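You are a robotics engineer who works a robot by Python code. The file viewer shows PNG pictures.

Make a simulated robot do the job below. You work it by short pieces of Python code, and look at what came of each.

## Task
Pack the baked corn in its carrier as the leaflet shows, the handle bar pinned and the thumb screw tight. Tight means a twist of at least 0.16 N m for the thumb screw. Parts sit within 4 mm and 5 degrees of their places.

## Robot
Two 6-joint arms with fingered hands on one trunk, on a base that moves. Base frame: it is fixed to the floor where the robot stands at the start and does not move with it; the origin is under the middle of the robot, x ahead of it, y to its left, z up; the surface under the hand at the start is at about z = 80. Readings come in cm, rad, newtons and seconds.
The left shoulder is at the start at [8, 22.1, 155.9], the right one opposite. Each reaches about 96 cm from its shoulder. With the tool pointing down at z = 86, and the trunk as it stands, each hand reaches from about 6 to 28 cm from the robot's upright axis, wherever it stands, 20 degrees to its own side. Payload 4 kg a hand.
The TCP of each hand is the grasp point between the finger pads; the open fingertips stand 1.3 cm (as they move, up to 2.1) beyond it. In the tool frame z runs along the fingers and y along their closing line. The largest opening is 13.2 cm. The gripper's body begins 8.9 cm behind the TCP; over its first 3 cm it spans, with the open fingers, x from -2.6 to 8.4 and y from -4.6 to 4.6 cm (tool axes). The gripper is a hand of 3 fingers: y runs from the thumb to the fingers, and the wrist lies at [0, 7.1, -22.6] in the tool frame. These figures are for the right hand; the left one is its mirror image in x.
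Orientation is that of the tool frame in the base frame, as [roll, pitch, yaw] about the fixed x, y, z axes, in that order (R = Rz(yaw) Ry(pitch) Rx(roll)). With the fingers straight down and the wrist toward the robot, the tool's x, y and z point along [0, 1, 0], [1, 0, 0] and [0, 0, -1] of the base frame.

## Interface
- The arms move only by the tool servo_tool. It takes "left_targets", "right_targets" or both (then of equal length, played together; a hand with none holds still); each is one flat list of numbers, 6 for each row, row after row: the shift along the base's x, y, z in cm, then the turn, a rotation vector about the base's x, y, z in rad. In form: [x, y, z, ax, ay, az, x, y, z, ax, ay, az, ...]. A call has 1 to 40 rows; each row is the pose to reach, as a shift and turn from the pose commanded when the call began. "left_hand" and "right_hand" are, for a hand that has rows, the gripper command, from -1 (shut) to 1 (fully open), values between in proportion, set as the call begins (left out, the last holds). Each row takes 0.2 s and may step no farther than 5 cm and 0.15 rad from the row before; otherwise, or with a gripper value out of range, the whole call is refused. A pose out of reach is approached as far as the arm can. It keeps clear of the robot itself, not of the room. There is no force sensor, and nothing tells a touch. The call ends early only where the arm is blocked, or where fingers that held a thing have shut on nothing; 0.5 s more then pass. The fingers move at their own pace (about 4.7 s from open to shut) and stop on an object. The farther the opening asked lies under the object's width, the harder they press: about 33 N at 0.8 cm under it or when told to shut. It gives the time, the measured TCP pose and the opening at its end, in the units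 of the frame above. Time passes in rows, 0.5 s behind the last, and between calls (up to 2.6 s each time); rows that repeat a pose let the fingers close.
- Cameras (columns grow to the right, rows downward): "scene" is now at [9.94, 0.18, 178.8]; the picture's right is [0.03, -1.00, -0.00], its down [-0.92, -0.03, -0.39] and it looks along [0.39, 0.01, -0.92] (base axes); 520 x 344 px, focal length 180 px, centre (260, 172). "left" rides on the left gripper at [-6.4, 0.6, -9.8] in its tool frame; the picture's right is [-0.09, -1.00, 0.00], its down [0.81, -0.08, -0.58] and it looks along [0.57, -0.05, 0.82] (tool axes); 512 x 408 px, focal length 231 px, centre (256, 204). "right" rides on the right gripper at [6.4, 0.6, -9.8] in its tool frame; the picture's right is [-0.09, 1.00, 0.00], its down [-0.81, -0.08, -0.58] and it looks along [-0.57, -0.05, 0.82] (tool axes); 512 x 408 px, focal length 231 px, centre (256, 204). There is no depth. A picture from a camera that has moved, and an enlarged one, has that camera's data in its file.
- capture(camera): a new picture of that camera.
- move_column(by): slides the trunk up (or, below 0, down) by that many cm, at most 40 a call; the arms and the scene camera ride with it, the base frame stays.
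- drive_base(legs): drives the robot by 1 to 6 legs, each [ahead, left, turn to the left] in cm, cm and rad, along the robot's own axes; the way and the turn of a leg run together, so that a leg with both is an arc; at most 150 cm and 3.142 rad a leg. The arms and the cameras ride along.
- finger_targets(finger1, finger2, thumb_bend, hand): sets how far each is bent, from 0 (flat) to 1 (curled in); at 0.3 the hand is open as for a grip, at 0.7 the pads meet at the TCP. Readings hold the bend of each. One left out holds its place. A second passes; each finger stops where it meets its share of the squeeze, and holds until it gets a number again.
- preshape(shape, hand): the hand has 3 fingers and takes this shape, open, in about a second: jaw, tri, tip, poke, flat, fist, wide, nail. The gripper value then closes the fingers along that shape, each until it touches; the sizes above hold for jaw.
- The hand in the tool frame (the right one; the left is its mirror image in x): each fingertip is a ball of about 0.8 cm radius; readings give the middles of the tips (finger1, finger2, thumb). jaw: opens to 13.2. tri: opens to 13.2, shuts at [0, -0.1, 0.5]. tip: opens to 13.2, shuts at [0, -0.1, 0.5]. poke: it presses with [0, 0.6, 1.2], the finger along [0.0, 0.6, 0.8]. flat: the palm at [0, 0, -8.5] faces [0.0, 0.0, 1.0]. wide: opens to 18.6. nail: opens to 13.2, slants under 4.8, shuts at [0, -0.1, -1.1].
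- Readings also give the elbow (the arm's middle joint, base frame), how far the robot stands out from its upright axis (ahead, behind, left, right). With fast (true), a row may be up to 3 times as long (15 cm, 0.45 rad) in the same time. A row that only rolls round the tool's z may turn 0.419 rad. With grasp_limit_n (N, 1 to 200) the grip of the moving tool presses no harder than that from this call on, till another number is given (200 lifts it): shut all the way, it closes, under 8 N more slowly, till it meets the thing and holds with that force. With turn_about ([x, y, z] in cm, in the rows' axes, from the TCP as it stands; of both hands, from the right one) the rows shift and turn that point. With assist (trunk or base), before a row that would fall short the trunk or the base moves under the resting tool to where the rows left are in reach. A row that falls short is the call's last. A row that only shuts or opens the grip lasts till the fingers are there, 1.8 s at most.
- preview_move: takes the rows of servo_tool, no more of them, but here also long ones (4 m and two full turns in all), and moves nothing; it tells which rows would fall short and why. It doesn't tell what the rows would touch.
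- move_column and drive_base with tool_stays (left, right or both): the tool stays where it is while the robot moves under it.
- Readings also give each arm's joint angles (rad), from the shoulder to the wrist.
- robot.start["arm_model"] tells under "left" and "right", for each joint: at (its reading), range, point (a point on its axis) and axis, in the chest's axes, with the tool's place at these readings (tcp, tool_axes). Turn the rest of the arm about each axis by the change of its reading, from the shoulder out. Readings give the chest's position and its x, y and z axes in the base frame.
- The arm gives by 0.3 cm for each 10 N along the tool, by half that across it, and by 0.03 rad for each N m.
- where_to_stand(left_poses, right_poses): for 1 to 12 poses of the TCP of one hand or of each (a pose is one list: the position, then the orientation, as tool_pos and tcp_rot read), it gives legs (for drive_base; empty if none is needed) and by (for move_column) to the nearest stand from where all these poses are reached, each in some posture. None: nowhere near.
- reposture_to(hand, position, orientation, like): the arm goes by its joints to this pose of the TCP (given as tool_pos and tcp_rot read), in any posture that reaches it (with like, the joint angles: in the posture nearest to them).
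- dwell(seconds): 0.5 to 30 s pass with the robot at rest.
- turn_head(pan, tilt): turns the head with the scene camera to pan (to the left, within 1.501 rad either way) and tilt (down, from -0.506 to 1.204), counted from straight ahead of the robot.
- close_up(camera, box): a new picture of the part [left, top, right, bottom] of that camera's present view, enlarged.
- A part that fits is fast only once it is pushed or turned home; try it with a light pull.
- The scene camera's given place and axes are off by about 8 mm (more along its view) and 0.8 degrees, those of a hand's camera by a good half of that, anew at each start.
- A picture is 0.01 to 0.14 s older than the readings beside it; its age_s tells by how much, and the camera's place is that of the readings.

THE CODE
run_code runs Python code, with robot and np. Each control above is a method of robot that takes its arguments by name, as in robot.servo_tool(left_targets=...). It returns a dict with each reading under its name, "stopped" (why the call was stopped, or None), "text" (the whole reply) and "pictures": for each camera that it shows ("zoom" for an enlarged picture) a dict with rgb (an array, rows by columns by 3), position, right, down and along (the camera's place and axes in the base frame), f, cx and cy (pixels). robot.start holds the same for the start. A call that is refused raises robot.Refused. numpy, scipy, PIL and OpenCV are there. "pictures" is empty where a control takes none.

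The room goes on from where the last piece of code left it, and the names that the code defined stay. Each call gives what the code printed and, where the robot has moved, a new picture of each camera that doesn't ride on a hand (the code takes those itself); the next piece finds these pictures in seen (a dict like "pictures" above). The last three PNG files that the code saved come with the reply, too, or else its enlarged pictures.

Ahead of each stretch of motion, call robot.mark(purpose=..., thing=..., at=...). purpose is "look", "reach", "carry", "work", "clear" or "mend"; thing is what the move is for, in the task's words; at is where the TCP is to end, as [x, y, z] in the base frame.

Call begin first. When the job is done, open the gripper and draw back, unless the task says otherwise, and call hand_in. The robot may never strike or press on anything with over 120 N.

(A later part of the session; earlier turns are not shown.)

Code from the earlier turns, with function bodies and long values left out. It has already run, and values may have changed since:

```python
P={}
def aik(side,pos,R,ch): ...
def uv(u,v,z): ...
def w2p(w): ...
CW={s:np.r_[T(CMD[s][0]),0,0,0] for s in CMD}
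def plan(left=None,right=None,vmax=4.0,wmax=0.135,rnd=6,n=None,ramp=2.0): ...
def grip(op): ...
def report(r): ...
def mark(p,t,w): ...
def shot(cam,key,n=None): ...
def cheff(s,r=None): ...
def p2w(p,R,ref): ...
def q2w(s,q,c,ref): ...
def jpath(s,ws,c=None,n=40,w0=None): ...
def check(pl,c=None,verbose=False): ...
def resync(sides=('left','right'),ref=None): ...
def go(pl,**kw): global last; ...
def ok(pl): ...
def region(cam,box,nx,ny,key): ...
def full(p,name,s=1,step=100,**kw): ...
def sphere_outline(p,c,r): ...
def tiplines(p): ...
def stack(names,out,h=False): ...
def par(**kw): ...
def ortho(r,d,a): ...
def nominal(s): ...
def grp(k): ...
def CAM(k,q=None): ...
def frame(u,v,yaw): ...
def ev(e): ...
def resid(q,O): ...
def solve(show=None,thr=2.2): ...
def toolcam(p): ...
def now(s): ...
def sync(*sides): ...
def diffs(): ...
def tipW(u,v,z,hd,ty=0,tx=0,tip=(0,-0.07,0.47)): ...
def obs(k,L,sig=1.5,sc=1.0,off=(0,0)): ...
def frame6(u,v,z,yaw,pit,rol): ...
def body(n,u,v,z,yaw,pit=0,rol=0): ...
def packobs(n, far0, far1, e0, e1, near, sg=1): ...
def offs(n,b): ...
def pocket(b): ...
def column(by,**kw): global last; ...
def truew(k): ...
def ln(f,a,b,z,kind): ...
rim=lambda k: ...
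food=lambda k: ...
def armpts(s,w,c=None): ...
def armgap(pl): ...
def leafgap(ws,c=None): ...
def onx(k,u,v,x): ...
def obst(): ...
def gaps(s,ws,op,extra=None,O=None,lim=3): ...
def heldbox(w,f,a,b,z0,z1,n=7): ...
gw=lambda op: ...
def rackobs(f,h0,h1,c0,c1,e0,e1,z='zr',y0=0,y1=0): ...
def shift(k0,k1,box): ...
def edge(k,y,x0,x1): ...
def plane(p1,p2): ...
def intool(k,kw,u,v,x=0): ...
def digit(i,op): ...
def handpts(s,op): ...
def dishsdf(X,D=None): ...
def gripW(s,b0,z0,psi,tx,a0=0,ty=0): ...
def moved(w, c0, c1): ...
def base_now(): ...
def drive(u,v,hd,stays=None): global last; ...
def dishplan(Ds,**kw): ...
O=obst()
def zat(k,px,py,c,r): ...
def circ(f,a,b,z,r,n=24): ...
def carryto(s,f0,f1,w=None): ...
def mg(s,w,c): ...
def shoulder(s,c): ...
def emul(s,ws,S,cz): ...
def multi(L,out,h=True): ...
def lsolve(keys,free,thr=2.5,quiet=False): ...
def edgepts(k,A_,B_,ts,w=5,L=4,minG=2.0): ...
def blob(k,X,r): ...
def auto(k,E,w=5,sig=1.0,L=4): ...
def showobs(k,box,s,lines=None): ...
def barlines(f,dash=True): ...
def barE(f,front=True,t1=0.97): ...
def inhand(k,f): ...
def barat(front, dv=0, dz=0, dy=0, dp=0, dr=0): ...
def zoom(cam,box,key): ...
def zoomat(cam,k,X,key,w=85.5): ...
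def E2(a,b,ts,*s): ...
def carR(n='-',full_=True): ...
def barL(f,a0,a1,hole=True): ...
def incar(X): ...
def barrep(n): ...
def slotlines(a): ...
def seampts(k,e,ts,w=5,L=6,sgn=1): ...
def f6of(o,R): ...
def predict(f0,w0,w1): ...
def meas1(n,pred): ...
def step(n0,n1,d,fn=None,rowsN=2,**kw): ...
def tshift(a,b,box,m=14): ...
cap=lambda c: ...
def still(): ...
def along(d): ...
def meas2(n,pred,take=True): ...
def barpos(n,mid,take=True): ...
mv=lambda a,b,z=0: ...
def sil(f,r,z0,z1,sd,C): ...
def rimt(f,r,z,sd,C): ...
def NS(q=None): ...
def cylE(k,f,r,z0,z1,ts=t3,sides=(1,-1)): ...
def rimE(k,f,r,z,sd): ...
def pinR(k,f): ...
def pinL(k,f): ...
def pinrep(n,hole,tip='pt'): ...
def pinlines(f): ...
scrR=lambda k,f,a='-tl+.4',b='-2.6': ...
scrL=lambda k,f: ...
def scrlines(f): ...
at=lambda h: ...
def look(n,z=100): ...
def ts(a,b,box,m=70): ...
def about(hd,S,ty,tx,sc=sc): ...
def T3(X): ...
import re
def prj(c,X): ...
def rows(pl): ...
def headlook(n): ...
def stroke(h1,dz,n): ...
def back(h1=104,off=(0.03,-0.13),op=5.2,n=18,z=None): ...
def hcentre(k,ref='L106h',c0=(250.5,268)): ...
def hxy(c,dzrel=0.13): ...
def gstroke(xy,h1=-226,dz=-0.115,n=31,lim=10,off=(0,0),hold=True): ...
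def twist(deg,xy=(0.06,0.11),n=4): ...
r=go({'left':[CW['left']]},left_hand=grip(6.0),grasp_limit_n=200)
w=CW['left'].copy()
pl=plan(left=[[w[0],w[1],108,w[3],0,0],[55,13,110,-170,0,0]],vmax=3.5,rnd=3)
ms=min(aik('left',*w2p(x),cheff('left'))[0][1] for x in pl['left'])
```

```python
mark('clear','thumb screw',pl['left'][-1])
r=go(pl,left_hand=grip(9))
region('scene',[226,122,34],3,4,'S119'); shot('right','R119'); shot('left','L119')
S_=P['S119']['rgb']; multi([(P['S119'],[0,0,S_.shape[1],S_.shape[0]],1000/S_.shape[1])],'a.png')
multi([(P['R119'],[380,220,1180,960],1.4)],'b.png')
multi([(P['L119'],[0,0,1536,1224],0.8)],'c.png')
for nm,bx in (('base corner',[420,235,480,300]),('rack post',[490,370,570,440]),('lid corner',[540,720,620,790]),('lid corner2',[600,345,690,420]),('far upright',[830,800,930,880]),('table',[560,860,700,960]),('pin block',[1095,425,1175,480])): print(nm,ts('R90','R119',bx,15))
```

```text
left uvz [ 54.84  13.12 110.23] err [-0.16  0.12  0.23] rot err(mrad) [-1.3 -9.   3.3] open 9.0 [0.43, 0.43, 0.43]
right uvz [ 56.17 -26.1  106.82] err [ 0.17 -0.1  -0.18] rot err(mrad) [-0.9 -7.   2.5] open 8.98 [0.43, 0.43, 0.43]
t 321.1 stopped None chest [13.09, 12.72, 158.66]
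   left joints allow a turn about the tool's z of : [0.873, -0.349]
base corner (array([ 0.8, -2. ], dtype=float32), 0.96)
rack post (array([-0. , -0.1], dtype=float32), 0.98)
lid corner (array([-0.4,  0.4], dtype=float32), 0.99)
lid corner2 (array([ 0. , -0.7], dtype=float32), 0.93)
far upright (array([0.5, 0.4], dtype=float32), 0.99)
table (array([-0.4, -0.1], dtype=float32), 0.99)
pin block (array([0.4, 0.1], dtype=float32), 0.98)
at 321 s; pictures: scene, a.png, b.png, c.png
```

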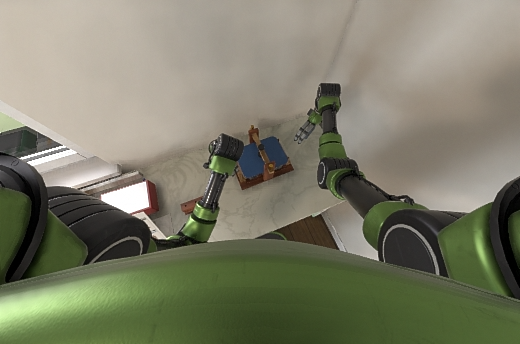

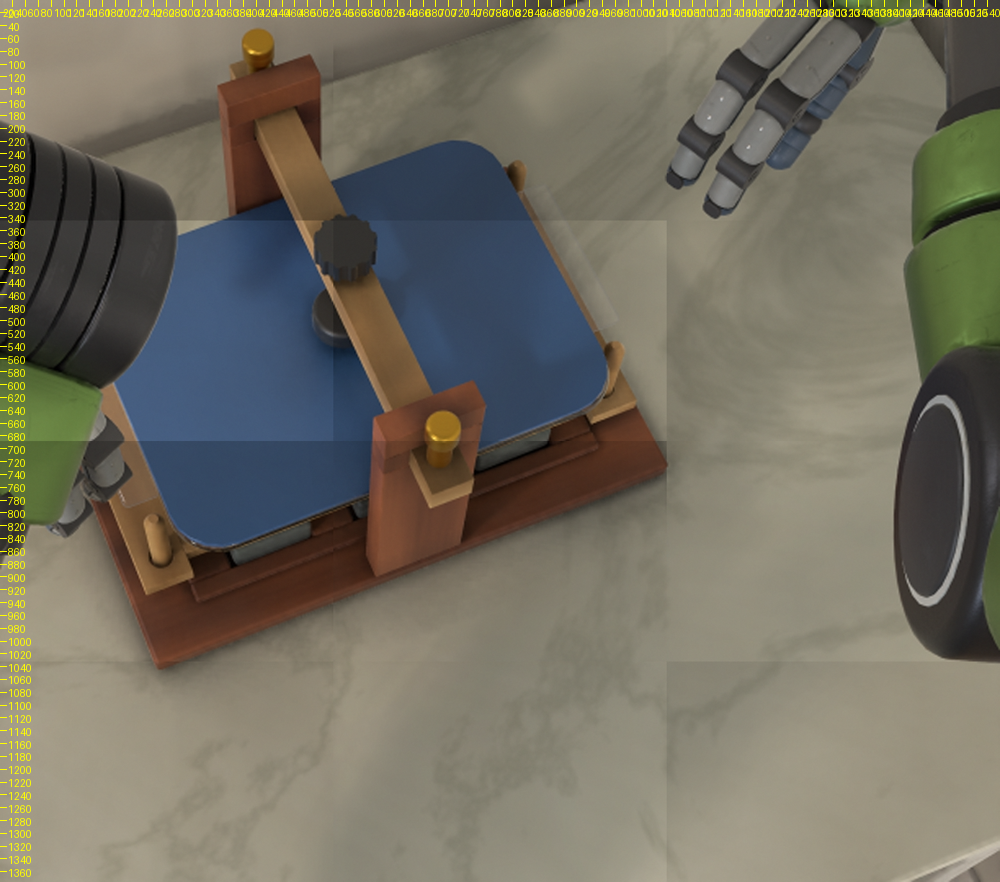

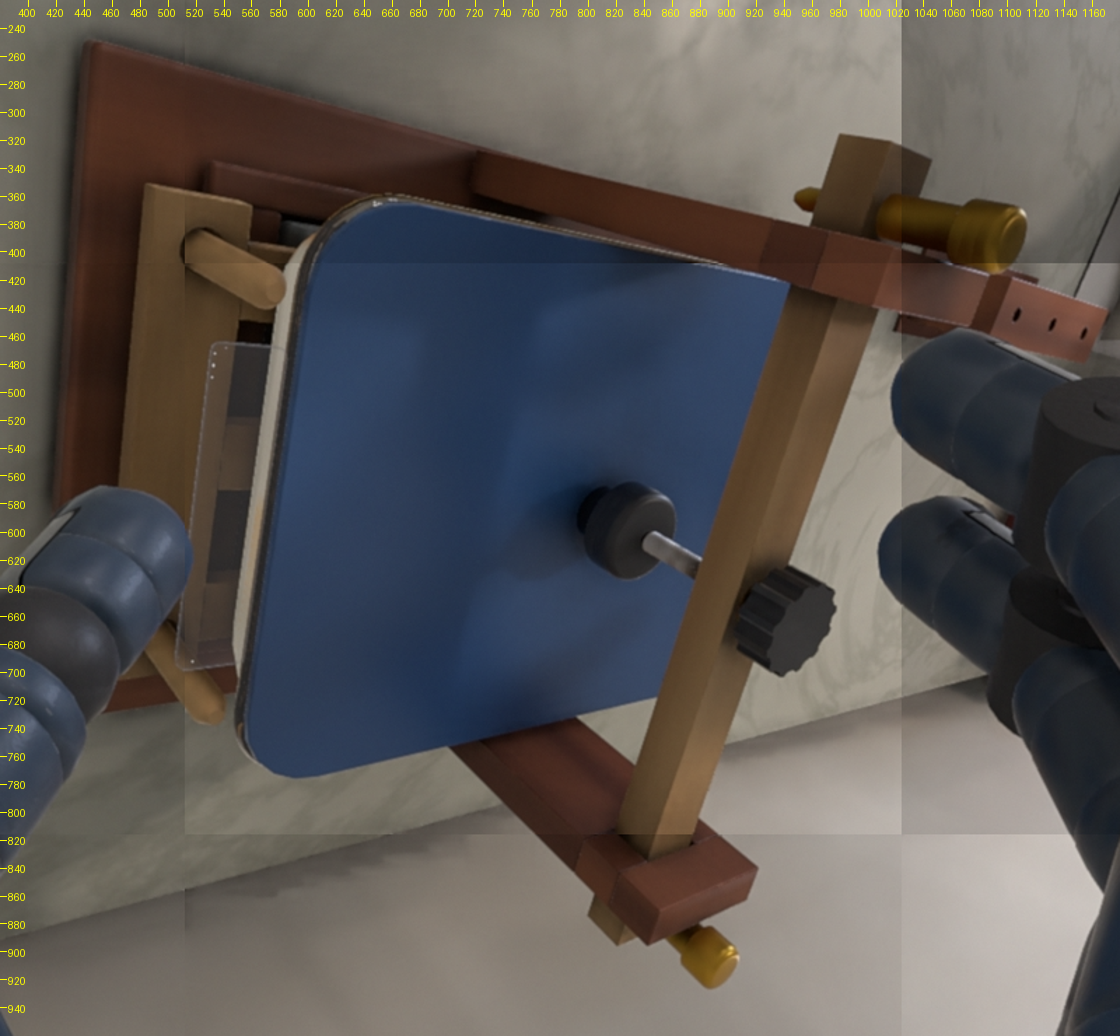

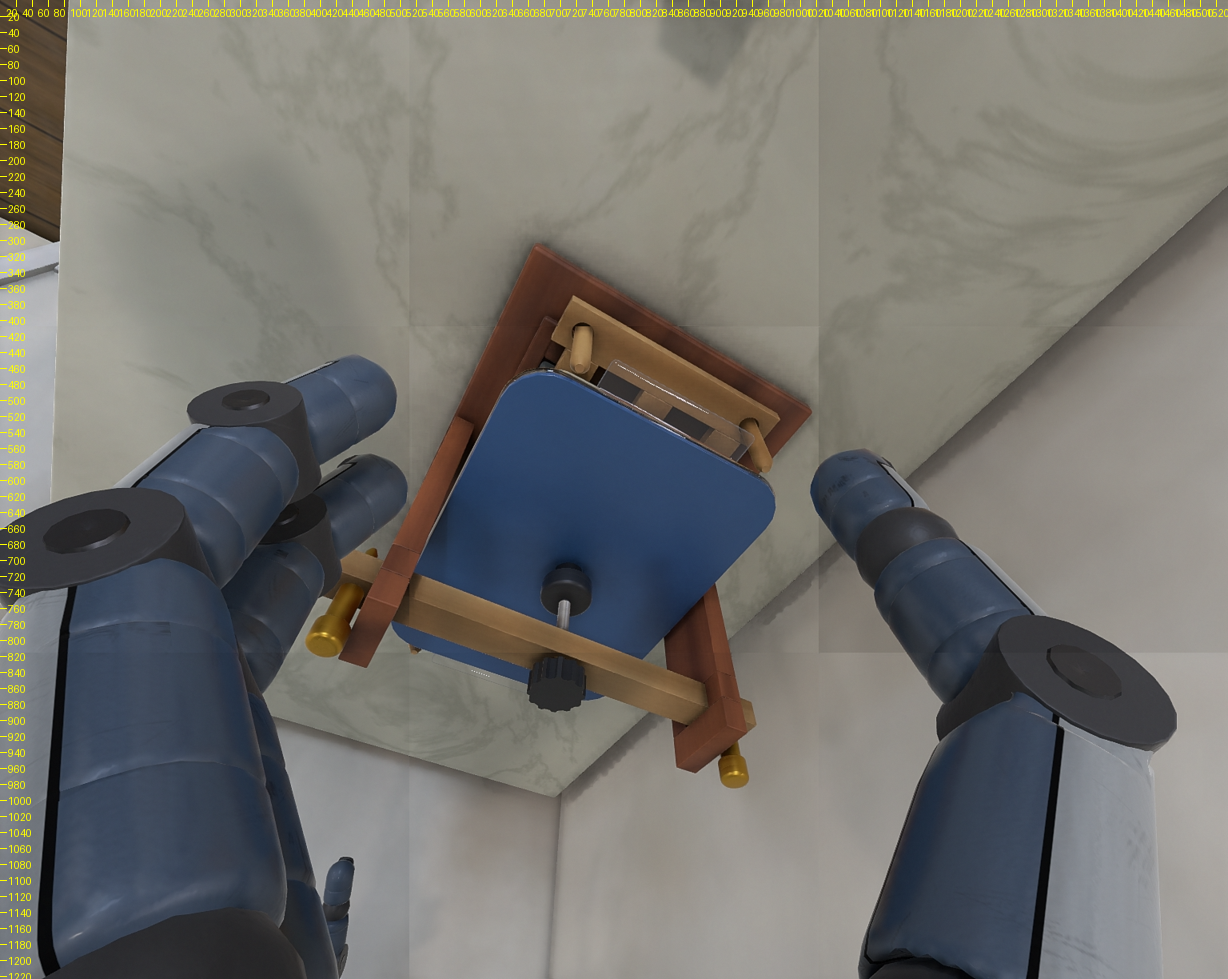

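```python
zoom('scene',[85,170,172,227.5],'S120l')
zoom('left',[192,228,278,296.5],'L120s'); zoom('left',[105,215,191,283.5],'L120n'); zoom('left',[255,270,341,338.5],'L120f')
multi([(P['S120l'],[0,0,520,344],2.2)],'a.png')
multi([(P[k],[60,0,460,408],1.25) for k in ('L120n','L120s','L120f')],'b.png')
```

```text
at 321 s; pictures: a.png, b.png
```

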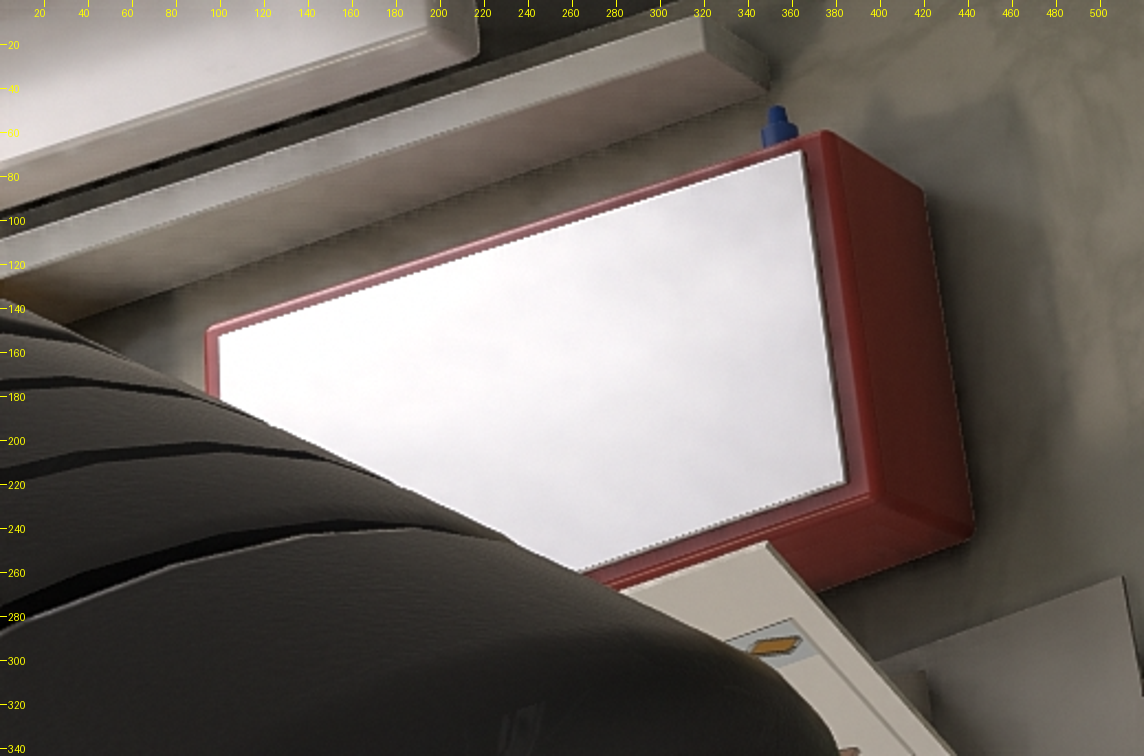

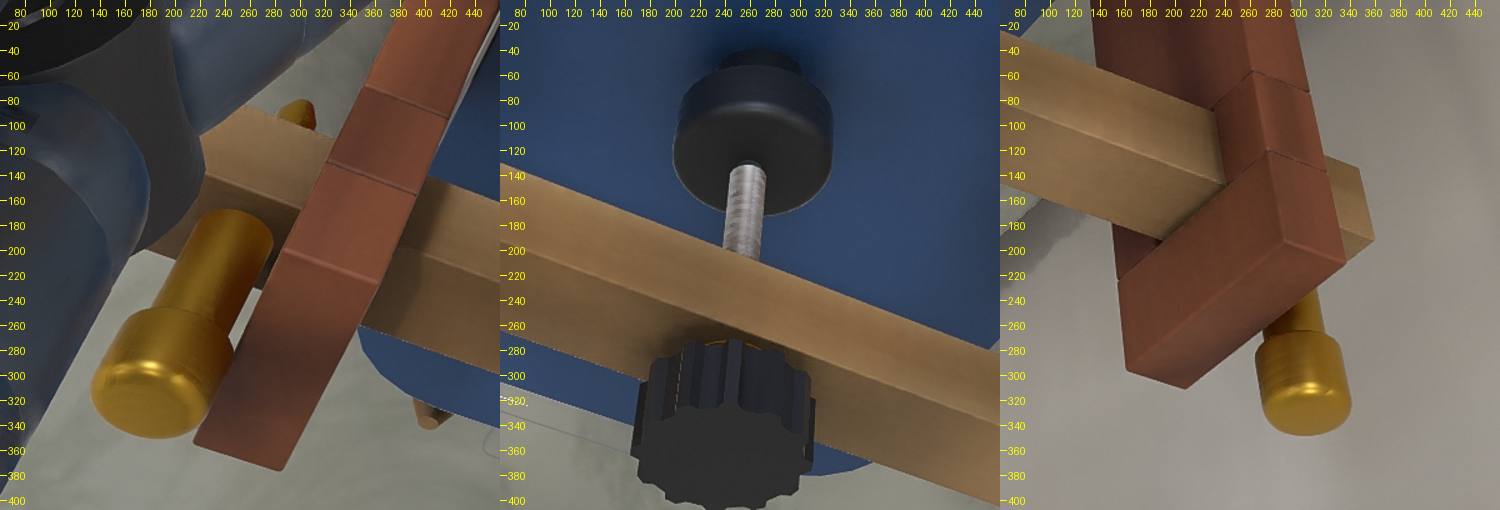

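```python
zoomat('right','R90',uv(63,-7.3,96),'R120y',85.5)
for k in ('R120y','L120s','L118k'):
    c=P[k]; o=prj(c,uv(63.1,-7.3,92.65)); print(k,o,[np.round(prj(c,uv(*(np.array([63.1,-7.3,92.65])+d)))-o,1) for d in np.eye(3)])
    print('   ring',[ (np.round(f([prj(c,uv(63.1+1.9*np.cos(a),-7.3+1.9*np.sin(a),92.55)) for a in np.linspace(0,6.3,60)],axis=0)-o,1)) for f in (np.min,np.max)])
def bright(k,g=2.2):
    q=dict(P[k]); q['rgb']=np.clip(np.asarray(P[k]['rgb'],float)*g,0,255).astype(np.uint8); return q
multi([(bright('L120s'),[185,40,345,200],4.4),(bright('R120y'),[95,70,255,230],4.4)],'a.png')
multi([(bright('L120s'),[150,240,330,408],4),(bright('R120y'),[280,190,460,365],4)],'b.png')
print([k for k in P if re.match(r'[A-Z]+8\d',k)])
```

```text
R120y [176.7 143.8] [array([-10.6,  34.9]), array([25.8, -1.1]), array([26.8, 15.6])]
   ring [array([-57.8, -69.5]), array([49.9, 64.3])]
L120s [264.48 113.89] [array([31.3, 12.5]), array([ 16.8, -22.1]), array([-2.2, 26.6])]
   ring [array([-67.5, -51.8]), array([67.7, 43.9])]
L118k [250.91 239.19] [array([70.8, 28.4]), array([ 30.1, -71.1]), array([-0.6, 29.6])]
   ring [array([-146.6, -153.4]), array([146.6, 130.6])]
['L80', 'L81', 'R81z', 'L81z', 'R81y', 'L82z', 'R82z', 'L83', 'R83', 'R83z', 'L83z', 'R84z', 'L84z', 'R85z', 'L85z', 'R86z', 'L86z', 'L87', 'R87z', 'R87y', 'L88', 'L89', 'R89z']
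at 321 s; pictures: a.png, b.png
```

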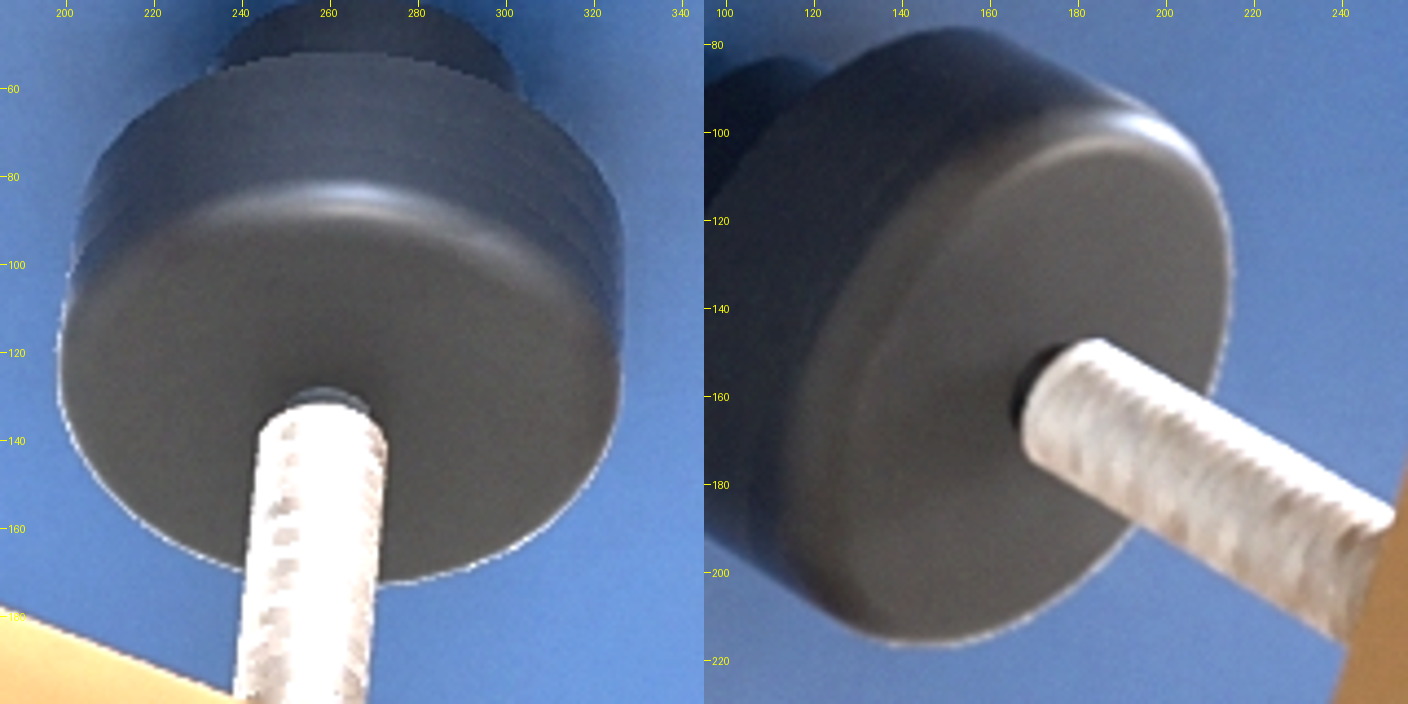

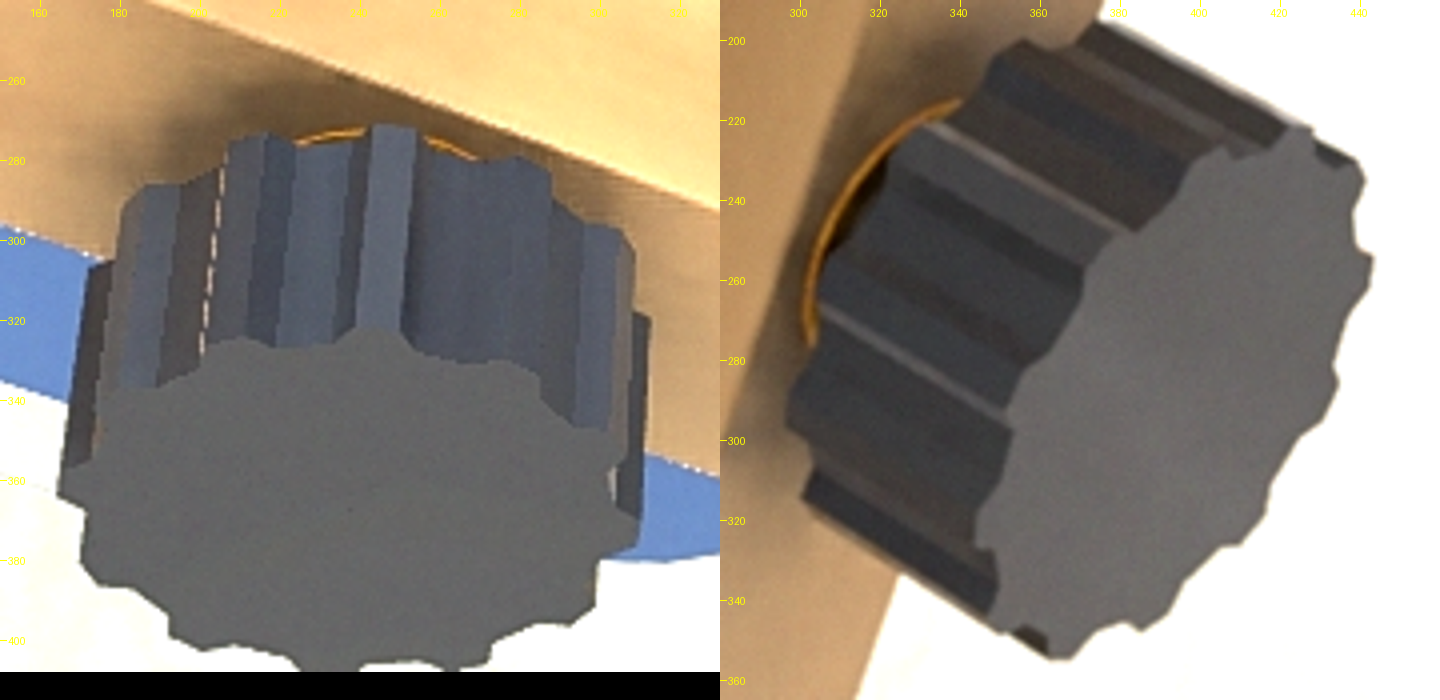

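Request:
hand_in()

```text
Handed in.
```

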